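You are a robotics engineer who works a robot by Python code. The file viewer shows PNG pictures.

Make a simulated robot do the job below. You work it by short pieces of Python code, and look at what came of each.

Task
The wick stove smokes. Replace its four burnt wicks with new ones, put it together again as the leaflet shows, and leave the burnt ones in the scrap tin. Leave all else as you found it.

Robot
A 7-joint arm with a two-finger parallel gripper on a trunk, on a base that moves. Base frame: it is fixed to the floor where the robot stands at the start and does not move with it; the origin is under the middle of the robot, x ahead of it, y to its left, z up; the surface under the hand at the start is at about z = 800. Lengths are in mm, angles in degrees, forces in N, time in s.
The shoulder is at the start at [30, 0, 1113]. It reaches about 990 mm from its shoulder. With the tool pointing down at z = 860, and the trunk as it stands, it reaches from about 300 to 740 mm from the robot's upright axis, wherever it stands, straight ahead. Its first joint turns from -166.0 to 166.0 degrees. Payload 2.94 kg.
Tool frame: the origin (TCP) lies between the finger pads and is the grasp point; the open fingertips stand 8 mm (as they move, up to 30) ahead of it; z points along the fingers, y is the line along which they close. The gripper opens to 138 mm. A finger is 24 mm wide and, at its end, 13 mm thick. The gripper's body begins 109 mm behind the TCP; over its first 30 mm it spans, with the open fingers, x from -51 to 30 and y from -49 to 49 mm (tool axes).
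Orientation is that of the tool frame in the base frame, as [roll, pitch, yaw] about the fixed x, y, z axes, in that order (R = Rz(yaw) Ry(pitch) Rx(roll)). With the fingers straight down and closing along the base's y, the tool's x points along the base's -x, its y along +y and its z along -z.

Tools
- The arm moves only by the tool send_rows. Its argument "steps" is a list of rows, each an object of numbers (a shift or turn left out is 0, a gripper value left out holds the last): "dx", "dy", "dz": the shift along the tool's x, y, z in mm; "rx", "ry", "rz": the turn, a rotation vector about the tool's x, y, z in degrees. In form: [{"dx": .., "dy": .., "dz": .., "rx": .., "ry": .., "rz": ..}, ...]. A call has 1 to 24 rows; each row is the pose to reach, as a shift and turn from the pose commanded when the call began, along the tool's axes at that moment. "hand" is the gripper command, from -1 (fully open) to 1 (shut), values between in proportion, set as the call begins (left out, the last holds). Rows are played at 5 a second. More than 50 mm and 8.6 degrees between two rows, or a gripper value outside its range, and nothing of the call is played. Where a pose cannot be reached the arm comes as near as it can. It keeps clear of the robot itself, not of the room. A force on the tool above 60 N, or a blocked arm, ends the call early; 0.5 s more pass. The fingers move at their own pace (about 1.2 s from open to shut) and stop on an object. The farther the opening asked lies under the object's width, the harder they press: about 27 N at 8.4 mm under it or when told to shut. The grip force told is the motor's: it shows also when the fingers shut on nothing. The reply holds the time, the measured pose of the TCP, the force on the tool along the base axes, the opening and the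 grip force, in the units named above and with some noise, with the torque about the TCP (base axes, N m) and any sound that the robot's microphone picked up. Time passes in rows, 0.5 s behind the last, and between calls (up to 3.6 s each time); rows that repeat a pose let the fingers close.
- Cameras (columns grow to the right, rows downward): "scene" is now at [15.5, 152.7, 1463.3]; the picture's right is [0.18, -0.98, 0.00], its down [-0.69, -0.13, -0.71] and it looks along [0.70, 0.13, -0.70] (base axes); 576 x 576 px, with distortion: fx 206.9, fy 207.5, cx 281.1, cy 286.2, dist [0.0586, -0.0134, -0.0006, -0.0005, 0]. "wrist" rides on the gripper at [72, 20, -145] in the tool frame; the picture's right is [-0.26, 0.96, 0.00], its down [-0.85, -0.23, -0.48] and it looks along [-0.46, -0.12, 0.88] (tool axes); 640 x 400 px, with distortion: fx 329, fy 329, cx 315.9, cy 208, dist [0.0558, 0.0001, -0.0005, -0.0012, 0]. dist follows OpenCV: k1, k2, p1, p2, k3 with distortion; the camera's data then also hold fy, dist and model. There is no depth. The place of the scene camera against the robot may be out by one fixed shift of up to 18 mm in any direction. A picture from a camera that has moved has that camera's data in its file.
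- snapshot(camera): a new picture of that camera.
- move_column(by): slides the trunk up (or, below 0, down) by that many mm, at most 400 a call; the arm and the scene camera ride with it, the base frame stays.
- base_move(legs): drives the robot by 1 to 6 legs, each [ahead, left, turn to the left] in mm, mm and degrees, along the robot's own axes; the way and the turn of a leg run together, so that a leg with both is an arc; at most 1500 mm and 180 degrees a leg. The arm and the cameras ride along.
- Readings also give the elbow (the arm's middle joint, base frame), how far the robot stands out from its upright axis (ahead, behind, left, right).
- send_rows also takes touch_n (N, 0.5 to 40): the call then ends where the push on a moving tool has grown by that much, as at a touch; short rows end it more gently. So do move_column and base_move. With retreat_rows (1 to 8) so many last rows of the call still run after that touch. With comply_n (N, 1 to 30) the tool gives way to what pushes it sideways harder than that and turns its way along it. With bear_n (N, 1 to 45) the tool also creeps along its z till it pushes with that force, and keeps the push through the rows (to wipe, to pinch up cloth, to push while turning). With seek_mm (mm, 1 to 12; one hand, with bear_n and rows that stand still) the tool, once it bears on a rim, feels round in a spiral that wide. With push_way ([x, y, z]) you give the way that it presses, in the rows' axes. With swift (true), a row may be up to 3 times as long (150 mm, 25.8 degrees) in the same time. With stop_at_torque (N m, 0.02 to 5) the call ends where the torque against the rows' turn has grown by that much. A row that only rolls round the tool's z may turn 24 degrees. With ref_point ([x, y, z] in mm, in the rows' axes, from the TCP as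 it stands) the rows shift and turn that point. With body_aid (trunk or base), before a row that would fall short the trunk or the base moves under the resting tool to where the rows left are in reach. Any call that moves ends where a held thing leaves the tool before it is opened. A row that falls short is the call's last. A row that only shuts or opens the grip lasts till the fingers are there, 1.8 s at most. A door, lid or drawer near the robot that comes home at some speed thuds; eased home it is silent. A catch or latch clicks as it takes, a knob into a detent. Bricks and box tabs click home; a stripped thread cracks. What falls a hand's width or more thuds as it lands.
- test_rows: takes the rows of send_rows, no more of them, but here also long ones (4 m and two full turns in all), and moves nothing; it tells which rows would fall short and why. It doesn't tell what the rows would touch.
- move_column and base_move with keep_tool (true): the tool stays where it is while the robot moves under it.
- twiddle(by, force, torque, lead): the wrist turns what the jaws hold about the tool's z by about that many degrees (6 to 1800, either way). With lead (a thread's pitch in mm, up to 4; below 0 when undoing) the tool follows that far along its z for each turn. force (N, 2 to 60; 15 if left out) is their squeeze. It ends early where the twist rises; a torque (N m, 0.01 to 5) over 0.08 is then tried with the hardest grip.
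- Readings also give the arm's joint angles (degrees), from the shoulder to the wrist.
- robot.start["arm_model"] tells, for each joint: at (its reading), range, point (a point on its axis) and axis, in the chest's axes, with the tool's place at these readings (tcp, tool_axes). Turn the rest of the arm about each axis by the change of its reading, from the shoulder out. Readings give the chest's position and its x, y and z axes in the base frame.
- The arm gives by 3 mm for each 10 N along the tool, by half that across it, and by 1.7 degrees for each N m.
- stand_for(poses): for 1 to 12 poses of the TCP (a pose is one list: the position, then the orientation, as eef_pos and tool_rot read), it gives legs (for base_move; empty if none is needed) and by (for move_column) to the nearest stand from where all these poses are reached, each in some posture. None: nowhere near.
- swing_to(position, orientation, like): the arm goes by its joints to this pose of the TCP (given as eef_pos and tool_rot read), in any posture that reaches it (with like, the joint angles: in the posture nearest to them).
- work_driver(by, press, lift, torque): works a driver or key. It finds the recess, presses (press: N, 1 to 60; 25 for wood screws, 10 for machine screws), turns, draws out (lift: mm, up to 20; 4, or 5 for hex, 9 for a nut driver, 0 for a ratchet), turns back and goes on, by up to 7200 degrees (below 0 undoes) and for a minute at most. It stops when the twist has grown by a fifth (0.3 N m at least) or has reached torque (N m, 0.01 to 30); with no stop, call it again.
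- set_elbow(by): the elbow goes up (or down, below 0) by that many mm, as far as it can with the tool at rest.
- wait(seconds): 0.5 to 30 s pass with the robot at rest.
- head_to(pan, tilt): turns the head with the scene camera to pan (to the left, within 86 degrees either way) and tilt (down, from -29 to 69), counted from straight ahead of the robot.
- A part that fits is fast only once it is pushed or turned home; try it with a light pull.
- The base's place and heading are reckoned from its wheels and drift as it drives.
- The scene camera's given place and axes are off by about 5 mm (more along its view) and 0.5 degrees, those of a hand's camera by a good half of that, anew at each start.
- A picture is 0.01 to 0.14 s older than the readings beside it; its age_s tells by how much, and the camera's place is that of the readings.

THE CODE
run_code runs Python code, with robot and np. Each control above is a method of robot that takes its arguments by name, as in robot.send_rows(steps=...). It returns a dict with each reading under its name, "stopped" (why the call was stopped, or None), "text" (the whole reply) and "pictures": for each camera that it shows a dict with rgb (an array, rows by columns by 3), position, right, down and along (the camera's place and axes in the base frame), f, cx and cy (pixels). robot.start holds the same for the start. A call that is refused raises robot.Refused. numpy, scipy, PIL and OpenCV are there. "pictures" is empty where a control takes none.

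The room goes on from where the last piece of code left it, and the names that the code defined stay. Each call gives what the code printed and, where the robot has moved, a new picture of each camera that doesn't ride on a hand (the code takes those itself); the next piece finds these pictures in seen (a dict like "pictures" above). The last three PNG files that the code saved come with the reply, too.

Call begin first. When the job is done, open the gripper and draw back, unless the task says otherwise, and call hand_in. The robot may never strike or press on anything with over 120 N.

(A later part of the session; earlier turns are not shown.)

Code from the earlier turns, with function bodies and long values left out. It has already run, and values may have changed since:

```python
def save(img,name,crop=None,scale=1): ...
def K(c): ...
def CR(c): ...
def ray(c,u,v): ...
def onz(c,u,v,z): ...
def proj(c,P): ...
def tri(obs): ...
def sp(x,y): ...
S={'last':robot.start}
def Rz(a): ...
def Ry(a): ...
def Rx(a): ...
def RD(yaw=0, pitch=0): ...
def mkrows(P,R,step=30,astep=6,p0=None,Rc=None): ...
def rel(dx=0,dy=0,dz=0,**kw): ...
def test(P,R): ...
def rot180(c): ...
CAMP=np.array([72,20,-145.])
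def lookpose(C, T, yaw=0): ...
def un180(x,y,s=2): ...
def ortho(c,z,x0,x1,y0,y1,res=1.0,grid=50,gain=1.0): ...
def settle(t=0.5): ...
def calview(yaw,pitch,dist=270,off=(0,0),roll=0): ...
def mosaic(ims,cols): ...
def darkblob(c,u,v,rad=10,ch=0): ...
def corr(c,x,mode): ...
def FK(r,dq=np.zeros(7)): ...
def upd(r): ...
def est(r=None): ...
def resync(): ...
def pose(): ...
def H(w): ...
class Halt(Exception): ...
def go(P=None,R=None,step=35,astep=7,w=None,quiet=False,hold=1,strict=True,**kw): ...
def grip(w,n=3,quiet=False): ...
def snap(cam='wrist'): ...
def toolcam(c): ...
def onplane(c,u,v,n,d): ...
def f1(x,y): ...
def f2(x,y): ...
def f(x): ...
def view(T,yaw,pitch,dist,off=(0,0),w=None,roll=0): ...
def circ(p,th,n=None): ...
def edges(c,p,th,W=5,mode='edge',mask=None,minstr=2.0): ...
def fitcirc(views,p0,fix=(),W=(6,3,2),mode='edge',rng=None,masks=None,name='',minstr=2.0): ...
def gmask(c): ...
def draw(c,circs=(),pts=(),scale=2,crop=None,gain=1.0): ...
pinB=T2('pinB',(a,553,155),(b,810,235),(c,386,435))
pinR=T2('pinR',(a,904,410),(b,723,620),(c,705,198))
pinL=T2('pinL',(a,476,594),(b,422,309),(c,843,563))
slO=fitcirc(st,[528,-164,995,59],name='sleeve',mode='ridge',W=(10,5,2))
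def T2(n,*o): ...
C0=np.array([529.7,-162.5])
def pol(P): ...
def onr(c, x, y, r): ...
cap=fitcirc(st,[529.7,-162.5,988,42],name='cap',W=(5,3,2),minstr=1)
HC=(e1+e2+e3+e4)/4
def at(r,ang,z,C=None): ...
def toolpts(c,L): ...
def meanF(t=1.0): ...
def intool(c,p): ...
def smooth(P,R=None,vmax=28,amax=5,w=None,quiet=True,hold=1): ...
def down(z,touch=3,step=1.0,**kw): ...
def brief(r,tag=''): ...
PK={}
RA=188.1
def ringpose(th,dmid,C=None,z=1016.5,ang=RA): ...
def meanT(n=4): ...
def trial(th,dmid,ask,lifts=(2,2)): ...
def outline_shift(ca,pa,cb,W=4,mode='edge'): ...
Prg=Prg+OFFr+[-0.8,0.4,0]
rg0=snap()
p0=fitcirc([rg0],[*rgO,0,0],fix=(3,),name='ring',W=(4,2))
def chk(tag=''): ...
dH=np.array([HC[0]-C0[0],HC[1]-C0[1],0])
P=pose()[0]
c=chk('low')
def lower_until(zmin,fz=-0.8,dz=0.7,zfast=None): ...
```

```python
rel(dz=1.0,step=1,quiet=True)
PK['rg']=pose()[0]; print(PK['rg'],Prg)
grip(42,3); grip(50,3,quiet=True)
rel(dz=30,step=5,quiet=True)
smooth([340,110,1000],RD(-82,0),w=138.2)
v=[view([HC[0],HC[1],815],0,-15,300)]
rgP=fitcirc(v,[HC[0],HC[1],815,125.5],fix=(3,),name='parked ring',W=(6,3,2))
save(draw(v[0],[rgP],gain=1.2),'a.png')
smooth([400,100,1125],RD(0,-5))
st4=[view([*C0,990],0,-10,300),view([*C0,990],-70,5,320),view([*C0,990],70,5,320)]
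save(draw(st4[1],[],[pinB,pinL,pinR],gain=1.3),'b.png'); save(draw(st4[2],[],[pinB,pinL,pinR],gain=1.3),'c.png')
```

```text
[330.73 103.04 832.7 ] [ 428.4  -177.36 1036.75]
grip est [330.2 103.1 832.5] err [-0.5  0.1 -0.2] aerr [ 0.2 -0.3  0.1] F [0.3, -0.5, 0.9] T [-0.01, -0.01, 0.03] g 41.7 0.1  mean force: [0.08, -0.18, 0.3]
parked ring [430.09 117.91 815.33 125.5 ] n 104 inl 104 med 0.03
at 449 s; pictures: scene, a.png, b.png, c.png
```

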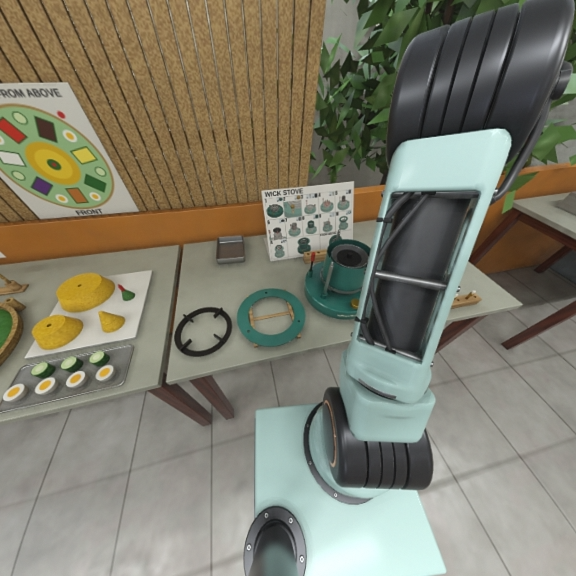

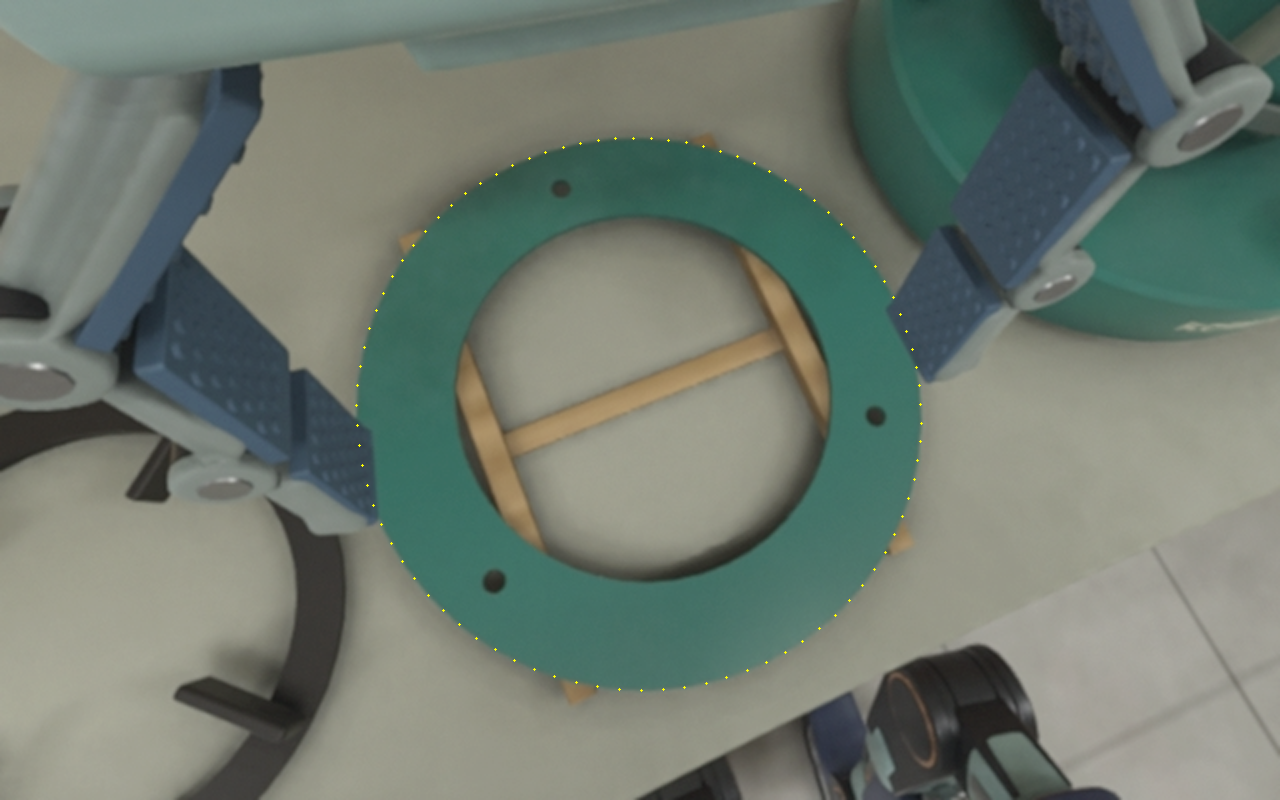

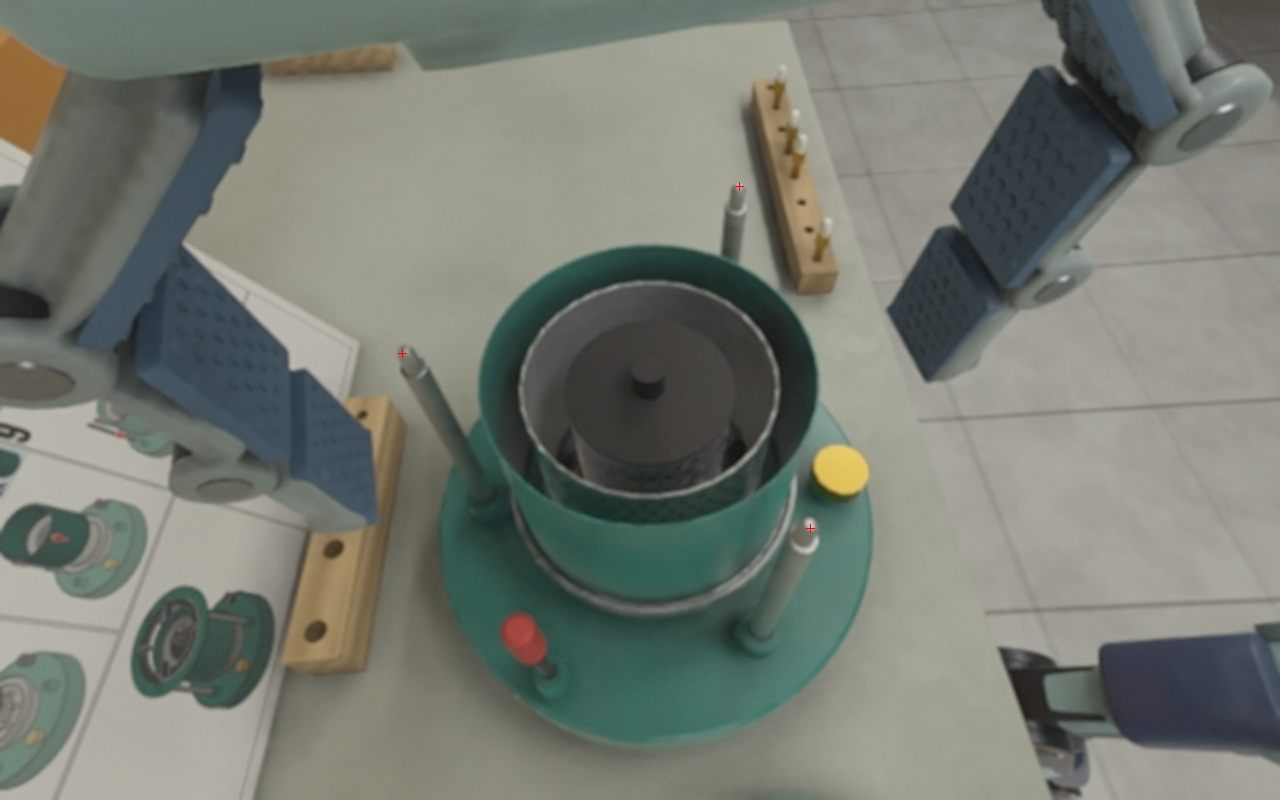

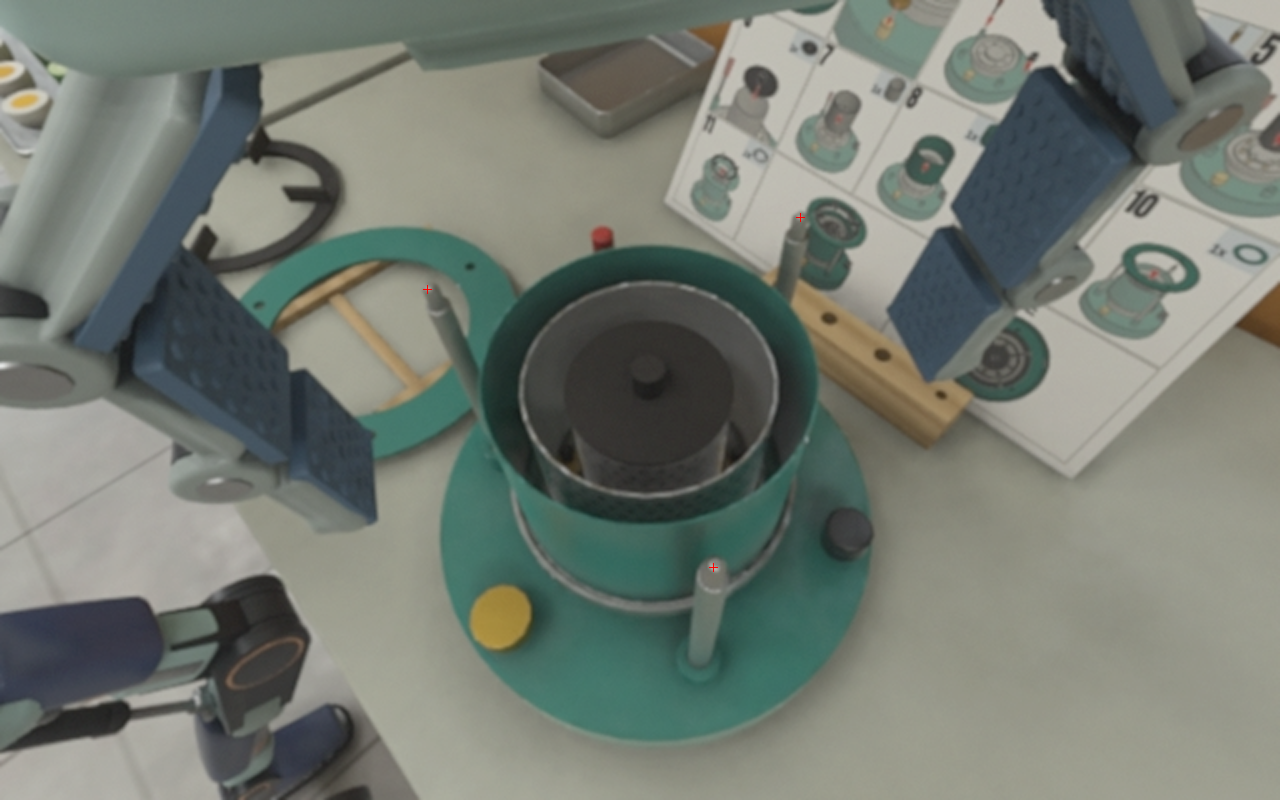

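```python
a,b,c=st4
T2('pinB',(b,405,350),(c,799,218)); T2('pinL',(b,809,523),(c,431,287)); T2('pinR',(b,739,186),(c,714,565))
shT=fitcirc(st4,[*C0,1003,78],name='shield top',W=(4,2))
seat=fitcirc(st4[1:],[*C0,882,86],name='seat rim',W=(8,4,2),mode='ridge',rng=[(20,150),(170,300)],fix=(0,1))
tank=fitcirc(st4[1:],[*C0,848,130],name='tank',W=(8,4,2),rng=[(10,170),(160,320)])
save(draw(st4[1],[shT,seat,tank],gain=1.3),'a.png')
Rsh=RD(RA-270+0.1,0)
for P in [at(78,RA,1185),at(78,RA,1185,[590,-410]),at(78,RA,935,[590,-410]),at(61,RA,1160,[630,20]),at(61,RA,920,[630,20])]: print(P,end=' '); test(P,Rsh)
```

```text
pinB [ 633.4 -148.4 1025.9] 0.0
pinL [ 465.5  -80.5 1027.3] 0.9
pinR [ 490.  -259.8 1026.9] 0.4
shield top [ 530.11 -162.74 1003.35   77.75] n 358 inl 325 med 0.29
seat rim [ 529.7  -162.5   897.82   83.79] n 123 inl 122 med 0.24
tank [ 528.71 -155.97  865.07  134.46] n 91 inl 80 med 0.15
[ 452.48 -173.49 1185.  ] every row is in reach
[ 512.78 -420.99 1185.  ] would fall short: row 3 (row 3: joint 6 at its end (1 is at the shoulder); short by 15.0 mm and 11.0 degrees; the last pose is in reach with the trunk moved by 50.0 mm; with body_aid the robot looks for a place from which the rows are in reach)
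[ 512.78 -420.99  935.  ] every row is in reach
[ 569.61   11.41 1160.  ] every row is in reach
[569.61  11.41 920.  ] every row is in reach
at 449 s; pictures: scene, a.png
```

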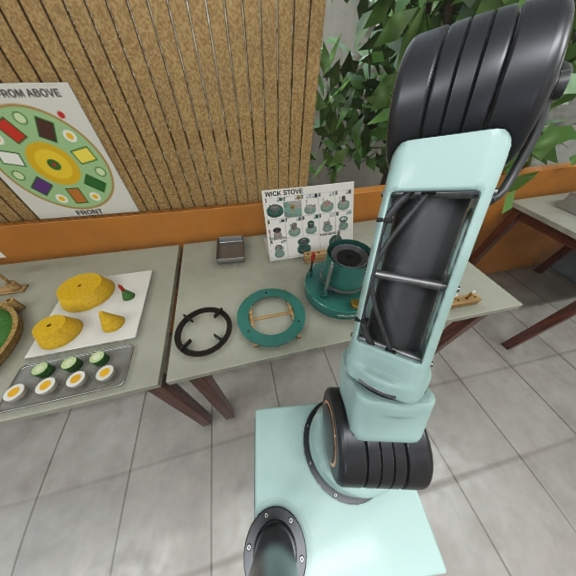

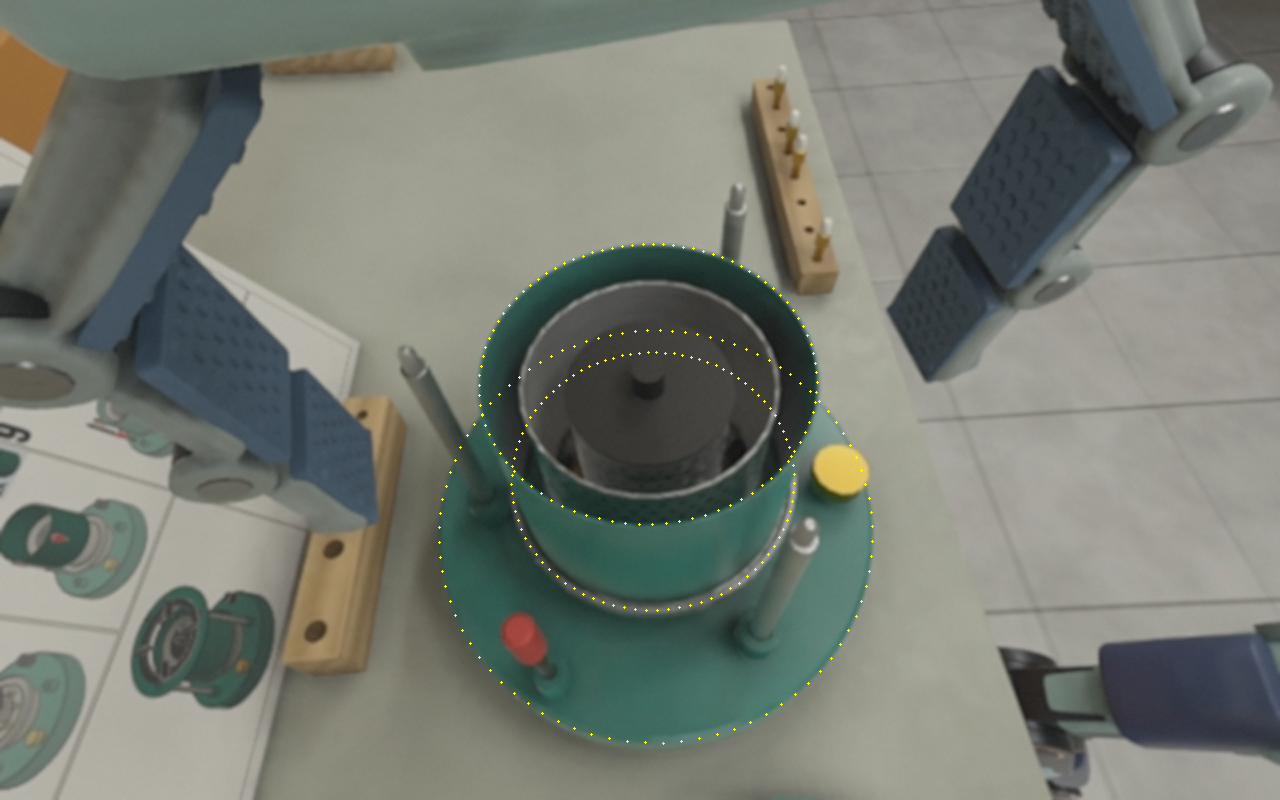

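```python
r=upd(robot.move_column(by=60)); resync(); brief(r); print(r['chest position'])
smooth(at(77.7,RA,1090),Rsh,w=7)
smooth(at(77.7,RA,1036),Rsh,vmax=8,quiet=False,hold=3)
c=snap(); p=fitcirc([c],shT,fix=(2,3),name='shield',W=(3,2)); q=fitcirc([c],slO,fix=(2,3),name='sleeve',mode='ridge',W=(3,2))
print(c['tR'].T@(p[:3]-c['tp']),c['tR'].T@(q[:3]-c['tp']))
save(draw(c,[p,q],gain=1.3),'a.png')
```

```text
est [ 480.7 -237.6 1180.2] err [0. 0. 0.] aerr [0. 0. 0.] F [0.3, -0.3, 0.7] T [-0.04, 0.01, 0.01] g 137.7 0.1  
[-0.1, 0.8, 1173.1]
smooth est [ 453.7 -173.6 1036.8] err [ 0.9 -0.2  0.8] aerr [-0.2 -0.1  0.3] F [0.0, -0.1, -1.4] T [-0.01, 0.03, 0.0] g 7.6 0.1  mean force: [0.11, 0.02, -0.15]
shield [ 531.06 -164.22 1003.35   77.75] n 63 inl 50 med 0.3
sleeve [ 530.24 -163.11  993.06   60.72] n 115 inl 82 med 0.6
[-1.98 78.26 33.62] [-0.73 77.6  43.9 ]
at 464 s; pictures: scene, a.png
```

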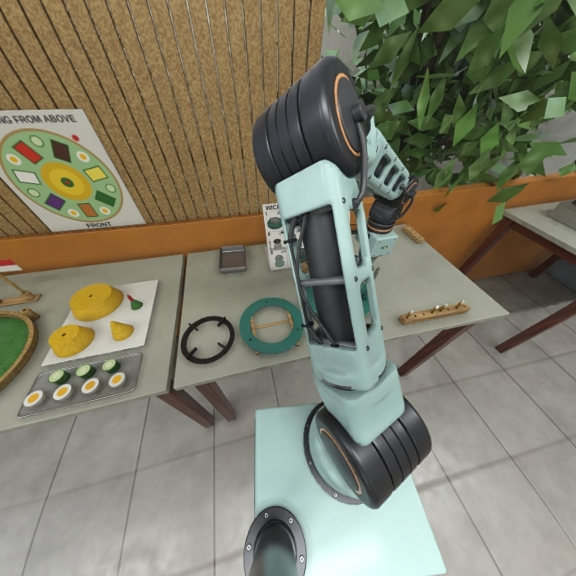

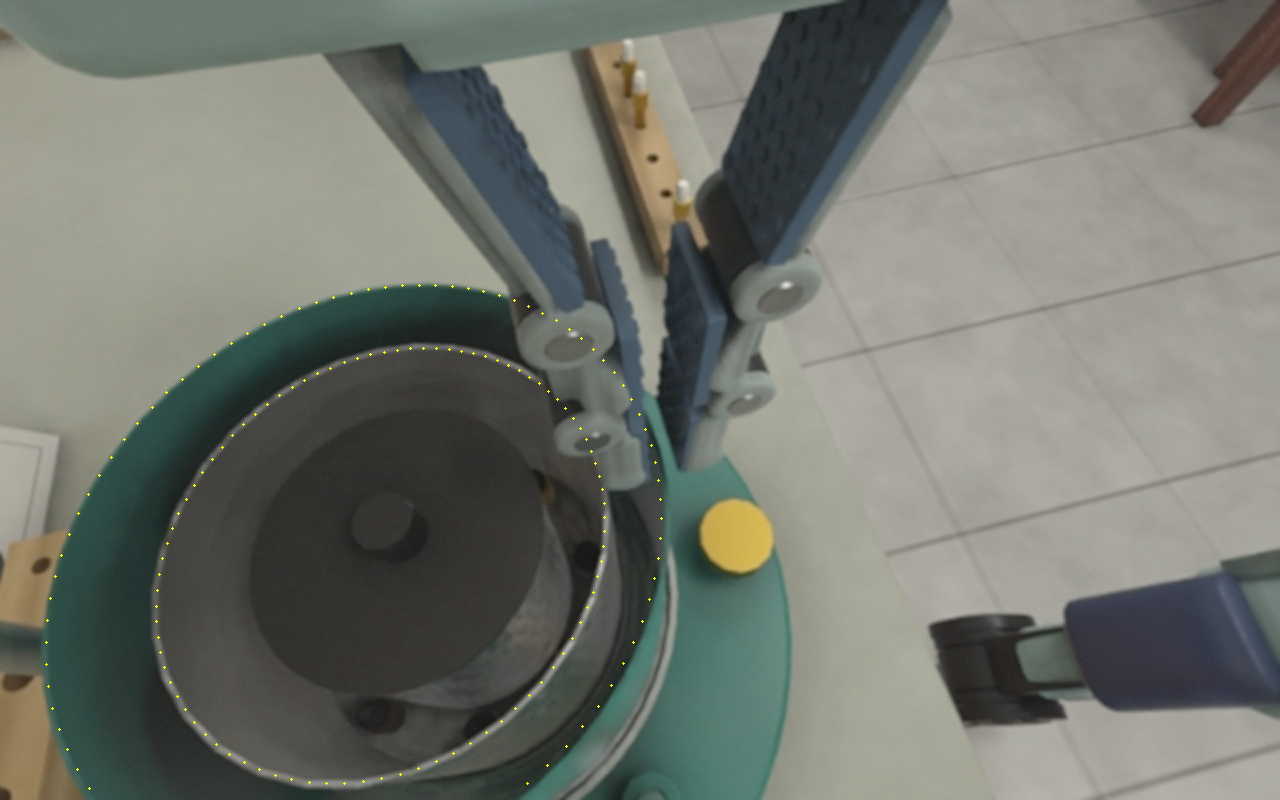

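```python
q=fitcirc([c],slO,fix=(3,),name='sleeve',mode='ridge',W=(4,3,2)); print(c['tR'].T@(q[:3]-c['tp']))
q2=fitcirc([c],q,fix=(),name='sleeve',mode='ridge',W=(3,2))
k=fitcirc([c],cap,fix=(3,),name='cap',W=(4,2),minstr=1); print(c['tR'].T@(k[:3]-c['tp']))
p=fitcirc([c],[q[0],q[1],q[2]+10,78.3],fix=(2,3),name='shield',W=(3,2),mode='up',rng=[(-100,10)]); print(c['tR'].T@(p[:3]-c['tp']))
print(c['tp'],c['raw'][0]-c['tR']@CAMP,c['r']['eef_pos'],FK(c['r'])[0])
save(draw(c,[p,q,k],gain=1.3),'a.png')
```

```text
sleeve [ 529.78 -163.01  994.2    60.72] n 114 inl 113 med 0.24
[-0.57 77.16 42.77]
sleeve [ 495.08 -129.62 1092.99   28.41] n 114 inl 112 med 0.23
cap [ 529.88 -163.04  985.71   41.95] n 117 inl 111 med 0.23
[-0.59 77.26 51.26]
shield [ 530.17 -162.98 1004.2    78.3 ] n 55 inl 55 med 0.02
[-0.62 77.56 32.77]
[ 453.33 -173.7  1036.92] [ 452.27 -173.98 1037.3 ] [454.5, -174.0, 1037.1] [ 452.95 -174.08 1037.09]
at 464 s; pictures: a.png
```

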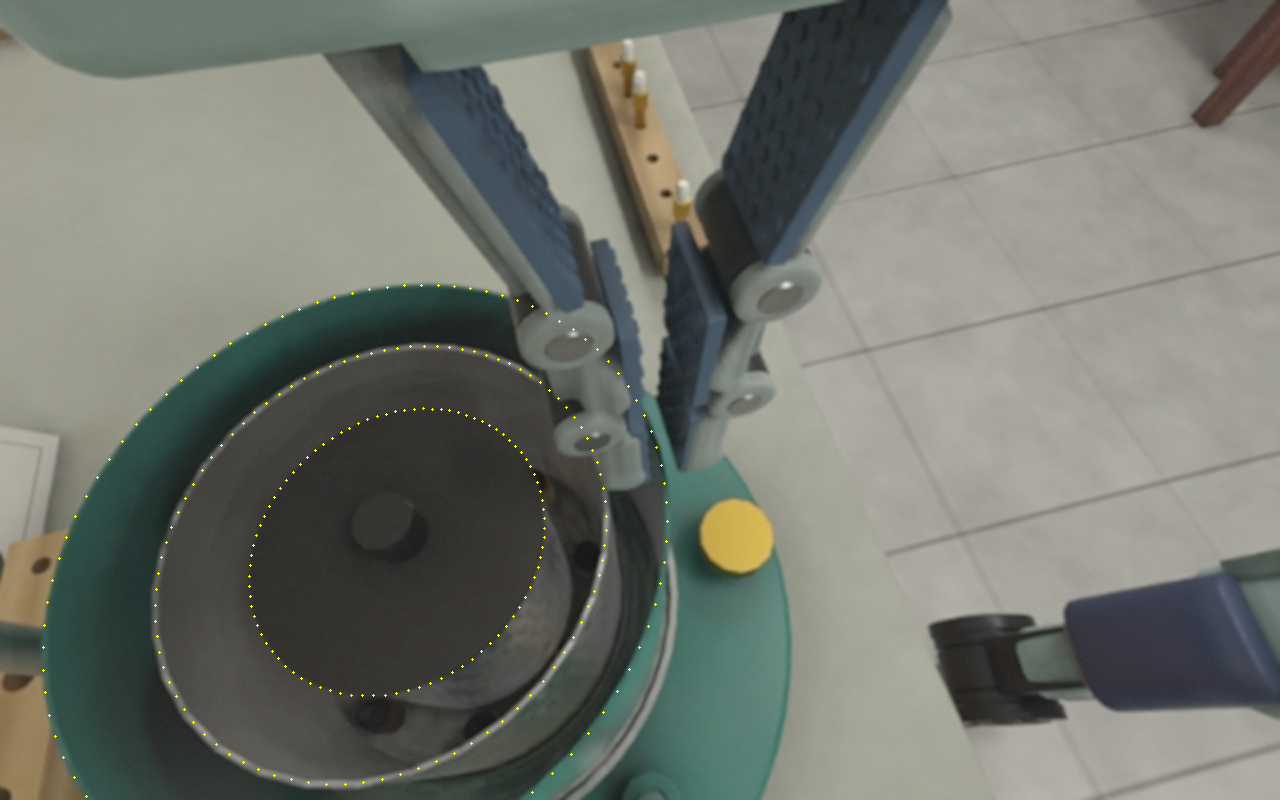

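```python
def trel(dx=0,dy=0,dz=0,**kw):
    p,R=pose(); return go(p+R@np.array([dx,dy,dz]),R,**kw)
grip(5.6,5)
trel(-0.4,-1.0,0,quiet=True)
r=down(1021,touch=2.5,step=1); brief(r)
c=snap(); q=fitcirc([c],slO,fix=(3,),name='sleeve',mode='ridge',W=(4,3,2)); print(c['tR'].T@(q[:3]-c['tp']))
if not r['stopped']:
    r=down(1011,touch=2.5,step=1); brief(r)
print(meanT(2))
c=snap(); q=fitcirc([c],slO,fix=(3,),name='sleeve',mode='ridge',W=(4,3,2)); print(c['tR'].T@(q[:3]-c['tp']))
save(draw(c,[q],gain=1.3),'a.png')
```

```text
grip est [ 453.7 -173.6 1036.8] err [ 0.9 -0.2  0.8] aerr [-0.2 -0.1  0.3] F [-0.5, -0.2, 0.0] T [0.02, -0.02, 0.0] g 5.2 0.1  mean force: [0.08, 0.05, -0.06]
 est [ 452.7 -174.9 1022. ] err [ 0.9 -0.9  1. ] aerr [-0.2 -0.   0.3] F [0.4, 0.5, -0.1] T [-0.01, -0.02, -0.02] g 5.2 0.0  
sleeve [ 529.64 -163.05  993.72   60.72] n 107 inl 100 med 0.23
[ 0.55 77.9  28.39]
 est [ 452.9 -174.1 1010.9] err [ 1.1 -0.1 -0.1] aerr [-0.1 -0.   0.3] F [0.9, -0.3, -0.7] T [-0.02, -0.01, -0.01] g 5.2 0.0  
(array([ 0.1 , -1.05,  0.15]), array([-0.01, -0.01, -0.01]))
sleeve [ 529.63 -163.38  993.56   60.72] n 103 inl 92 med 0.25
[ 0.42 77.71 17.33]
at 472 s; pictures: scene, a.png
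```

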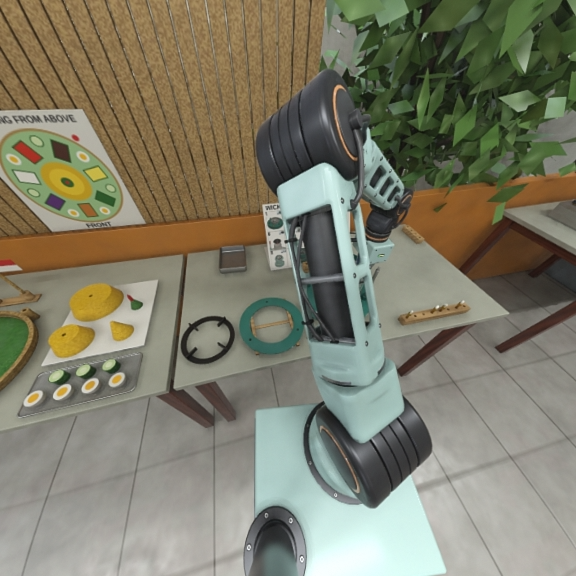

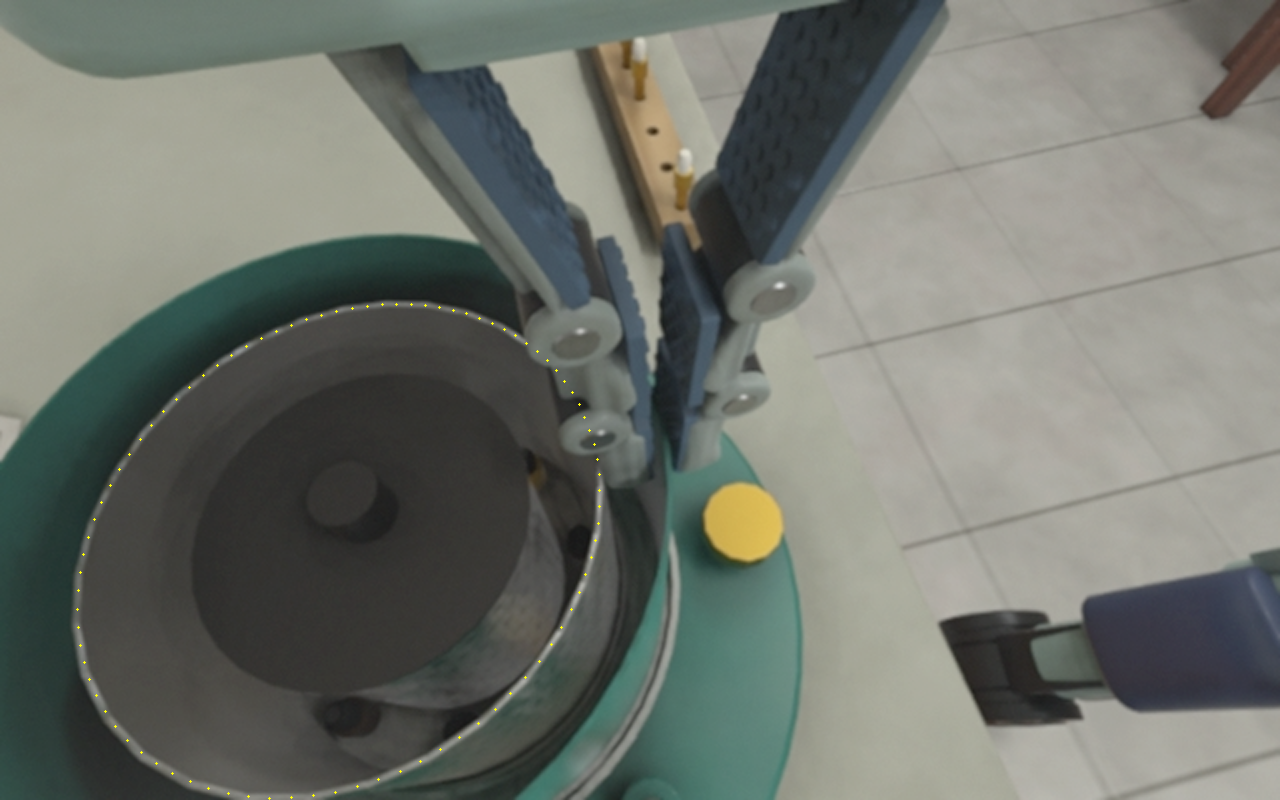

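```python
Psh=pose()[0]; 
r=grip(0,5); print(meanT(2))
def rimfit(c,p,rng,name='',r=None): 
    q=fitcirc([c],p,fix=(3,),name=name,W=(4,2),mode='up',rng=[rng]); return q
sh0=snap(); ps0=rimfit(sh0,[*C0,1003.5,78.3],(-100,10),'shield'); print(sh0['tR'].T@(ps0[:3]-sh0['tp']))
rel(dz=6,step=1,touch_n=8,hold=2); print(meanT(3))
rel(dz=14,step=2,touch_n=5,hold=2); print(meanT(3))
c=snap(); print(outline_shift(sh0,ps0,c,mode='up')[:,1])
save(draw(c,gain=1.3),'a.png')
```

```text
grip est [ 452.9 -174.9 1011. ] err [ 1.1 -0.9  0. ] aerr [-0.  -0.   0.2] F [0.6, -0.5, 0.6] T [-0.05, 0.02, -0.08] g 2.3 24.2  mean force: [0.01, -0.23, 0.11]
(array([ 0.05, -0.45, -0.5 ]), array([-0.01, -0.01, -0.05]))
shield [ 528.58 -161.97 1004.91   78.3 ] n 43 inl 43 med 0.01
[ 1.99 76.88  5.86]
go est [ 453.  -174.1 1015.7] err [ 1.2 -0.1 -1.3] aerr [-0.2  0.4  0.3] F [0.7, 0.2, -2.7] T [-0.06, 0.21, -0.03] g 2.3 24.0  mean force: [-0.15, -0.17, -2.29]
(array([-0.23,  0.17, -2.3 ]), array([-0.03,  0.19,  0.01]))
go est [ 452.5 -174.4 1030.9] err [ 0.7 -0.5 -0.1] aerr [-0.2  0.2  0.2] F [0.6, 0.1, -3.6] T [-0.04, 0.21, 0.01] g 2.3 23.8  mean force: [0.12, 0.16, -2.41]
(array([-0.23,  0.33, -2.17]), array([-0.01,  0.16,  0.  ]))
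[-2.   -0.25 -0.25  0.    0.5   0.   -1.   -1.5  -1.5  -1.75 -2.   -2.   -2.   -2.   -2.   -2.75 -2.75 -2.75 -2.75 -3.25 -3.25 -3.5  -3.75 -4.  ]
at 482 s; pictures: scene, a.png
```

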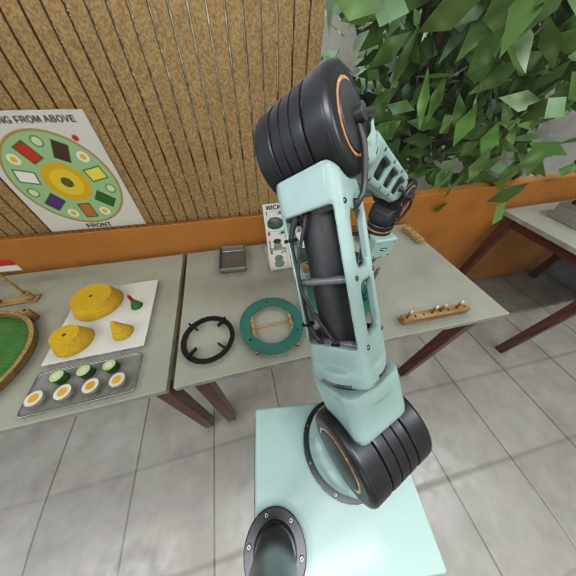

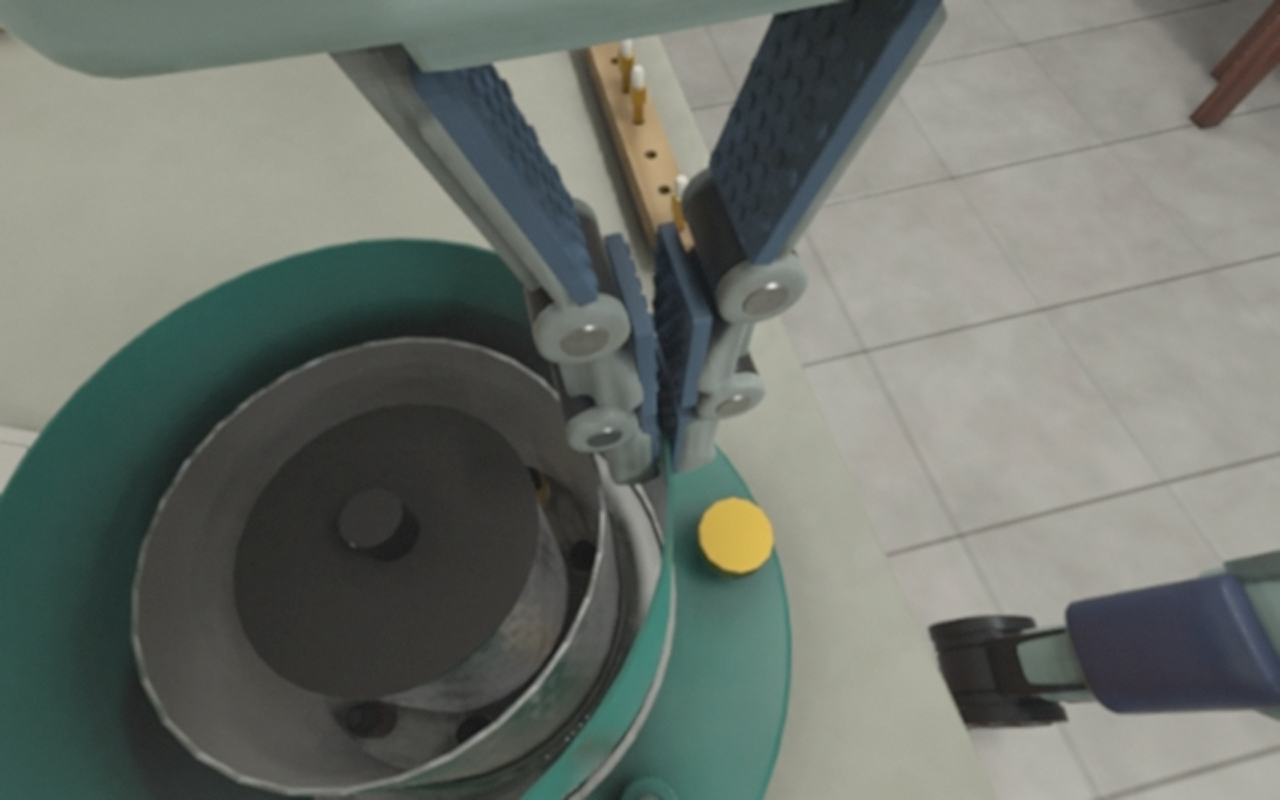

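```python
sh1=c; ps1=rimfit(sh1,[*C0,1023.5,78.3],(-100,10),'shield'); print(sh1['tR'].T@(ps1[:3]-sh1['tp']))
rel(dz=30,step=4,touch_n=4,hold=1); c=snap(); print(outline_shift(sh1,ps1,c,mode='up')[:,1])
rel(dz=60,step=5,touch_n=4,hold=1); c=snap(); print(outline_shift(sh1,ps1,c,mode='up')[:,1])
smooth(pose()[0]+[0,0,50],vmax=10,quiet=False); c=snap(); print(outline_shift(sh1,ps1,c,mode='up')[:,1])
save(draw(c,gain=1.3),'a.png')
test(at(78,RA,1171,[590,-410]),Rsh)
```

```text
shield [ 526.61 -163.07 1020.88   78.3 ] n 36 inl 36 med 0.11
[ 0.48 75.31  9.44]
go est [ 452.5 -174.  1061. ] err [ 0.6 -0.   0. ] aerr [-0.4 -0.1  0.1] F [-0.8, 0.0, -2.2] T [-0.05, 0.17, 0.03] g 2.3 23.9  
[-0.75 -1.5   0.    0.    0.    0.    0.    0.    0.25  0.    0.   -0.5  -0.25  0.    0.   -0.75  0.    0.   -0.25  0.    0.    0.25  0.    0.
  0.    0.    0.    0.   -0.25  0.    0.    0.25  0.    0.    0.    0.    0.    0.    0.    0.   -0.25  0.  ]
go est [ 452.7 -174.1 1120.7] err [ 0.8 -0.1 -0.3] aerr [-0.4 -0.1  0.1] F [0.0, -0.7, -2.9] T [-0.06, 0.2, 0.03] g 2.3 23.9  
[-4.25 -1.75  0.    0.   -0.25  0.    0.    0.    0.    0.    0.    0.    0.    0.    0.    0.    0.    0.   -0.25  0.    0.    0.25  0.    0.25
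  0.    0.    0.    0.    0.    0.    0.25  0.    0.    0.    0.    0.    0.    0.    0.    0.25 -0.25  0.  ]
smooth est [ 452.  -174.3 1171.3] err [ 0.2 -0.3  0.3] aerr [-0.3 -0.1  0.1] F [0.5, -0.3, -3.1] T [-0.02, 0.23, -0.03] g 2.3 23.9  
[-4.25 -2.    3.5   0.    0.    0.    0.    0.    0.5   0.    0.    0.    0.    0.    0.    0.    0.    0.    0.    0.    0.25  0.25  0.    0.25
  0.    0.    0.25  0.    0.    0.25  0.    0.25  0.    0.25  0.    0.25  0.    0.    0.    0.   -0.25  0.25]
every row is in reach
at 488 s; pictures: scene, a.png
```

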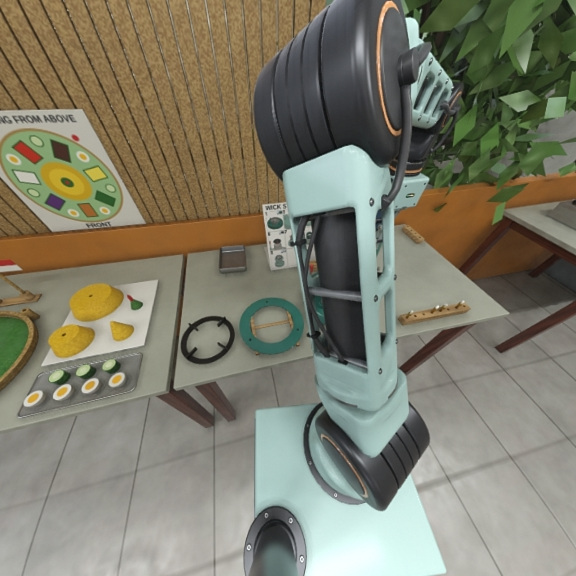

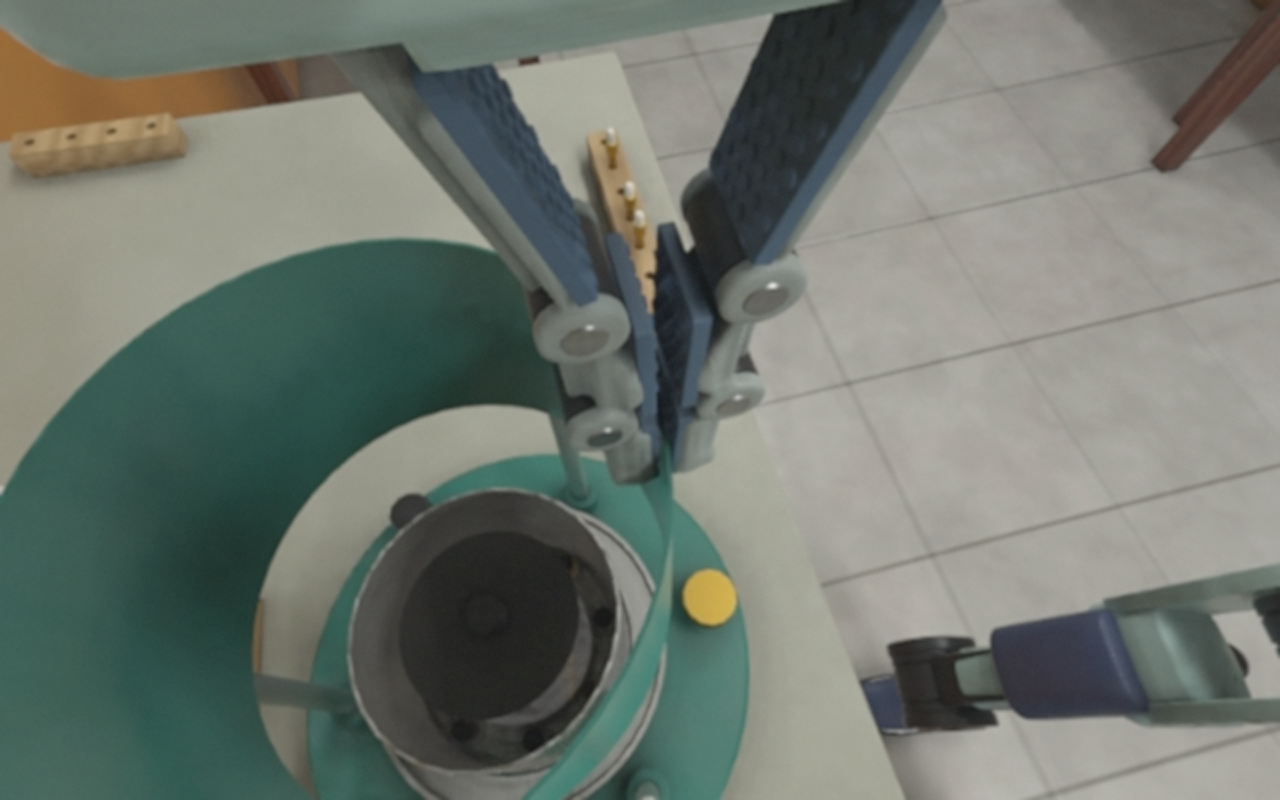

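```python
pb=fitcirc([c],[*C0,1053,77.2],fix=(3,),name='shield bottom',W=(10,5,2),mode='down',rng=[(-95,40)]); print(c['tR'].T@(pb[:3]-c['tp']))
save(draw(c,[pb],gain=1.3),'a.png')
hb=(c['tR'].T@(pb[:3]-c['tp']))[2]
assert pb[2]>1040
d=np.array([590,-410,0])-[*C0,0]
smooth(pose()[0]+d,vmax=14)
P=pose()[0]; P[2]=800+hb+14; smooth(P,vmax=14,quiet=False)
c=snap(); save(draw(c,gain=1.3),'b.png')
```

```text
shield bottom [ 523.06 -162.14 1056.13   77.2 ] n 68 inl 68 med 0.0
[  2.56  72.26 115.03]
smooth est [ 514.2 -422.2  929.1] err [ 2.  -0.7  0.1] aerr [-0.3 -0.1  0.1] F [-0.3, -0.3, -2.2] T [-0.05, 0.2, -0.02] g 2.3 24.3
at 501 s; pictures: scene, a.png, b.png
```

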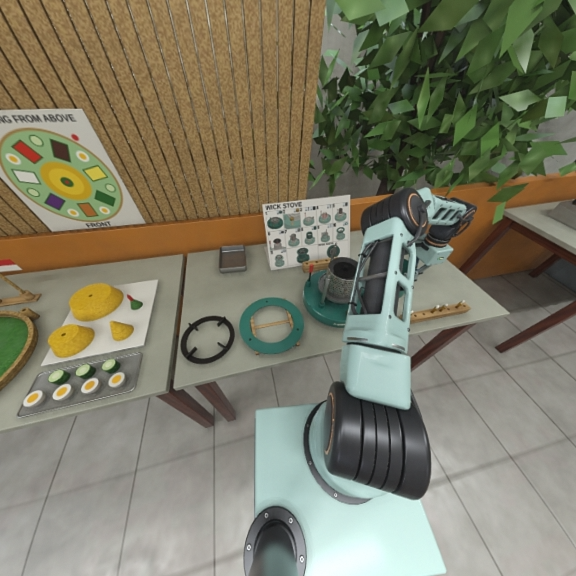

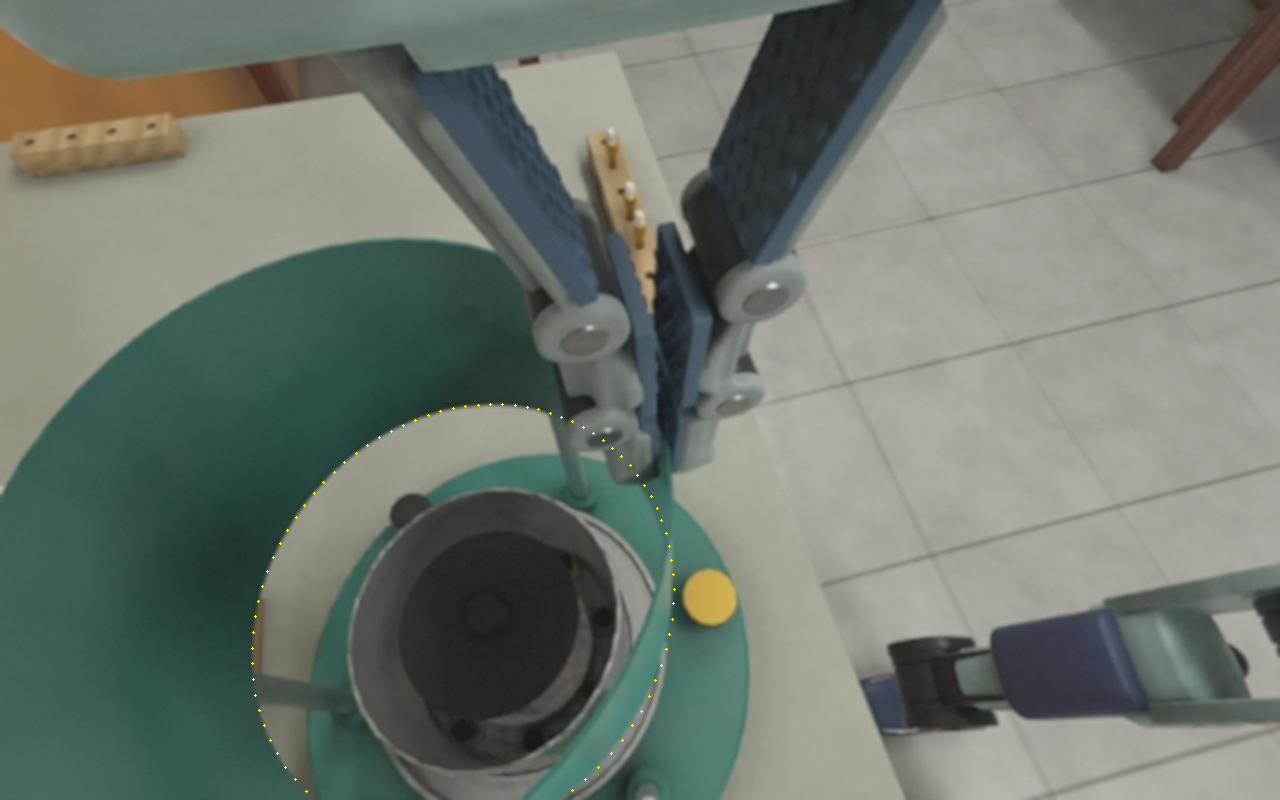

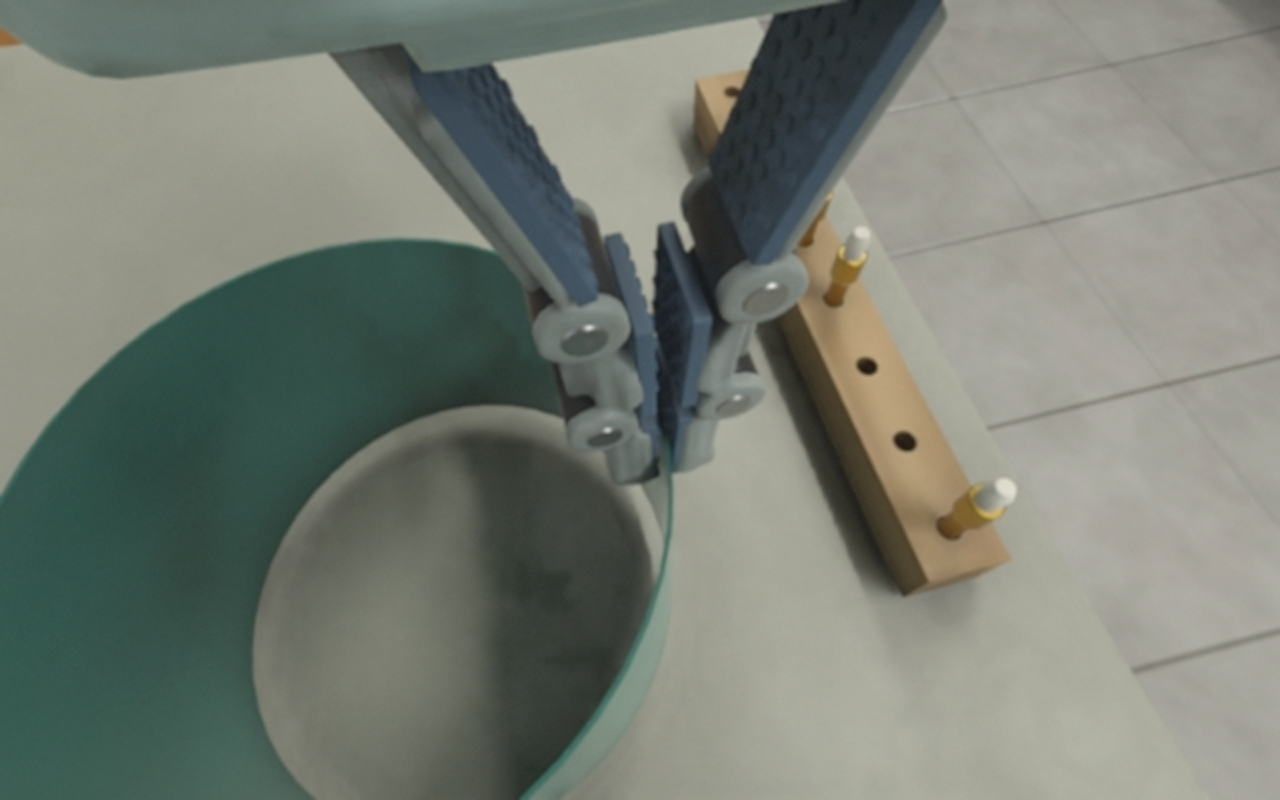

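```python
lower_until(908,fz=0.8,dz=1.0,zfast=920)
```

```text
919.0 920.6 [ 0.5  0.9 -2.1] [-0.01  0.11 -0.01]
918.0 919.2 [-0.4  0.3 -1.6] [0.02 0.11 0.01]
917.0 918.8 [-0.1  -0.15 -1.15] [ 0.01  0.06 -0.01]
916.0 917.6 [-0.75 -0.25 -1.4 ] [0.03 0.02 0.  ]
915.0 917.4 [-0.75 -0.2  -0.4 ] [ 0.06 -0.01  0.01]
914.0 916.5 [-1.7   0.2   1.35] [0.15 0.08 0.04]
at 511 s; pictures: scene
```

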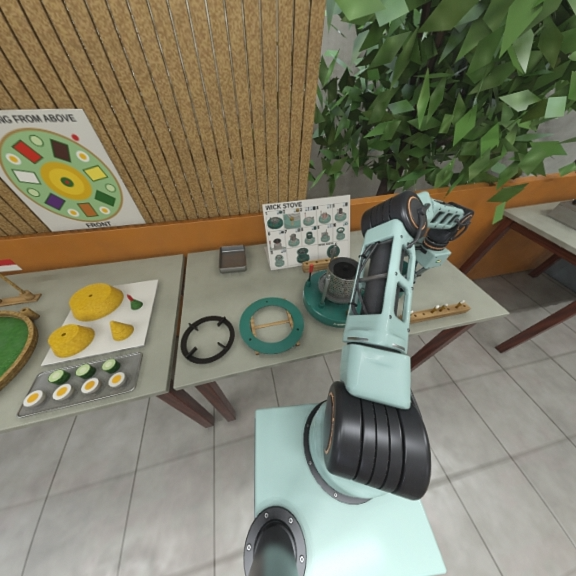

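```python
rel(dz=0.8,quiet=True); PK['sh']=pose()[0]
grip(14,4); rel(dz=30,step=6,quiet=True)
c=snap(); shP=fitcirc([c],[590,-410,910,78.3],fix=(3,),name='parked shield',W=(8,4,2),mode='up',rng=[(-100,30)])
save(draw(c,[shP],gain=1.3),'a.png')
smooth(pose()[0]+[0,0,140])
R8=RD(8.1,0)
smooth([*C0,1085],R8,w=138.2)
smooth([*C0,1030],R8,vmax=12,quiet=False,hold=3)
c=snap(); q=fitcirc([c],slO,fix=(3,),name='sleeve',mode='ridge',W=(4,3,2)); print(c['tR'].T@(q[:3]-c['tp']))
save(draw(c,[q],gain=1.3),'b.png')
```

```text
grip est [ 514.  -421.7  916.8] err [ 1.8 -0.3  2. ] aerr [-0.1 -0.3  0.2] F [0.1, -0.2, 0.8] T [0.02, 0.02, -0.02] g 14.1 0.0  mean force: [-0.2, 0.22, -0.18]
parked shield [ 589.5  -409.71  910.42   78.3 ] n 65 inl 65 med 0.02
smooth est [ 529.8 -164.3 1031.5] err [ 0.1 -1.8  1.5] aerr [-0.3 -0.2 -0.2] F [0.6, 0.8, 0.6] T [0.0, 0.0, -0.02] g 137.6 0.1  mean force: [0.21, -0.03, -0.23]
sleeve [ 529.16 -162.84  993.79   60.72] n 120 inl 120 med 0.22
[ 0.74  1.95 37.7 ]
at 525 s; pictures: scene, a.png, b.png
```

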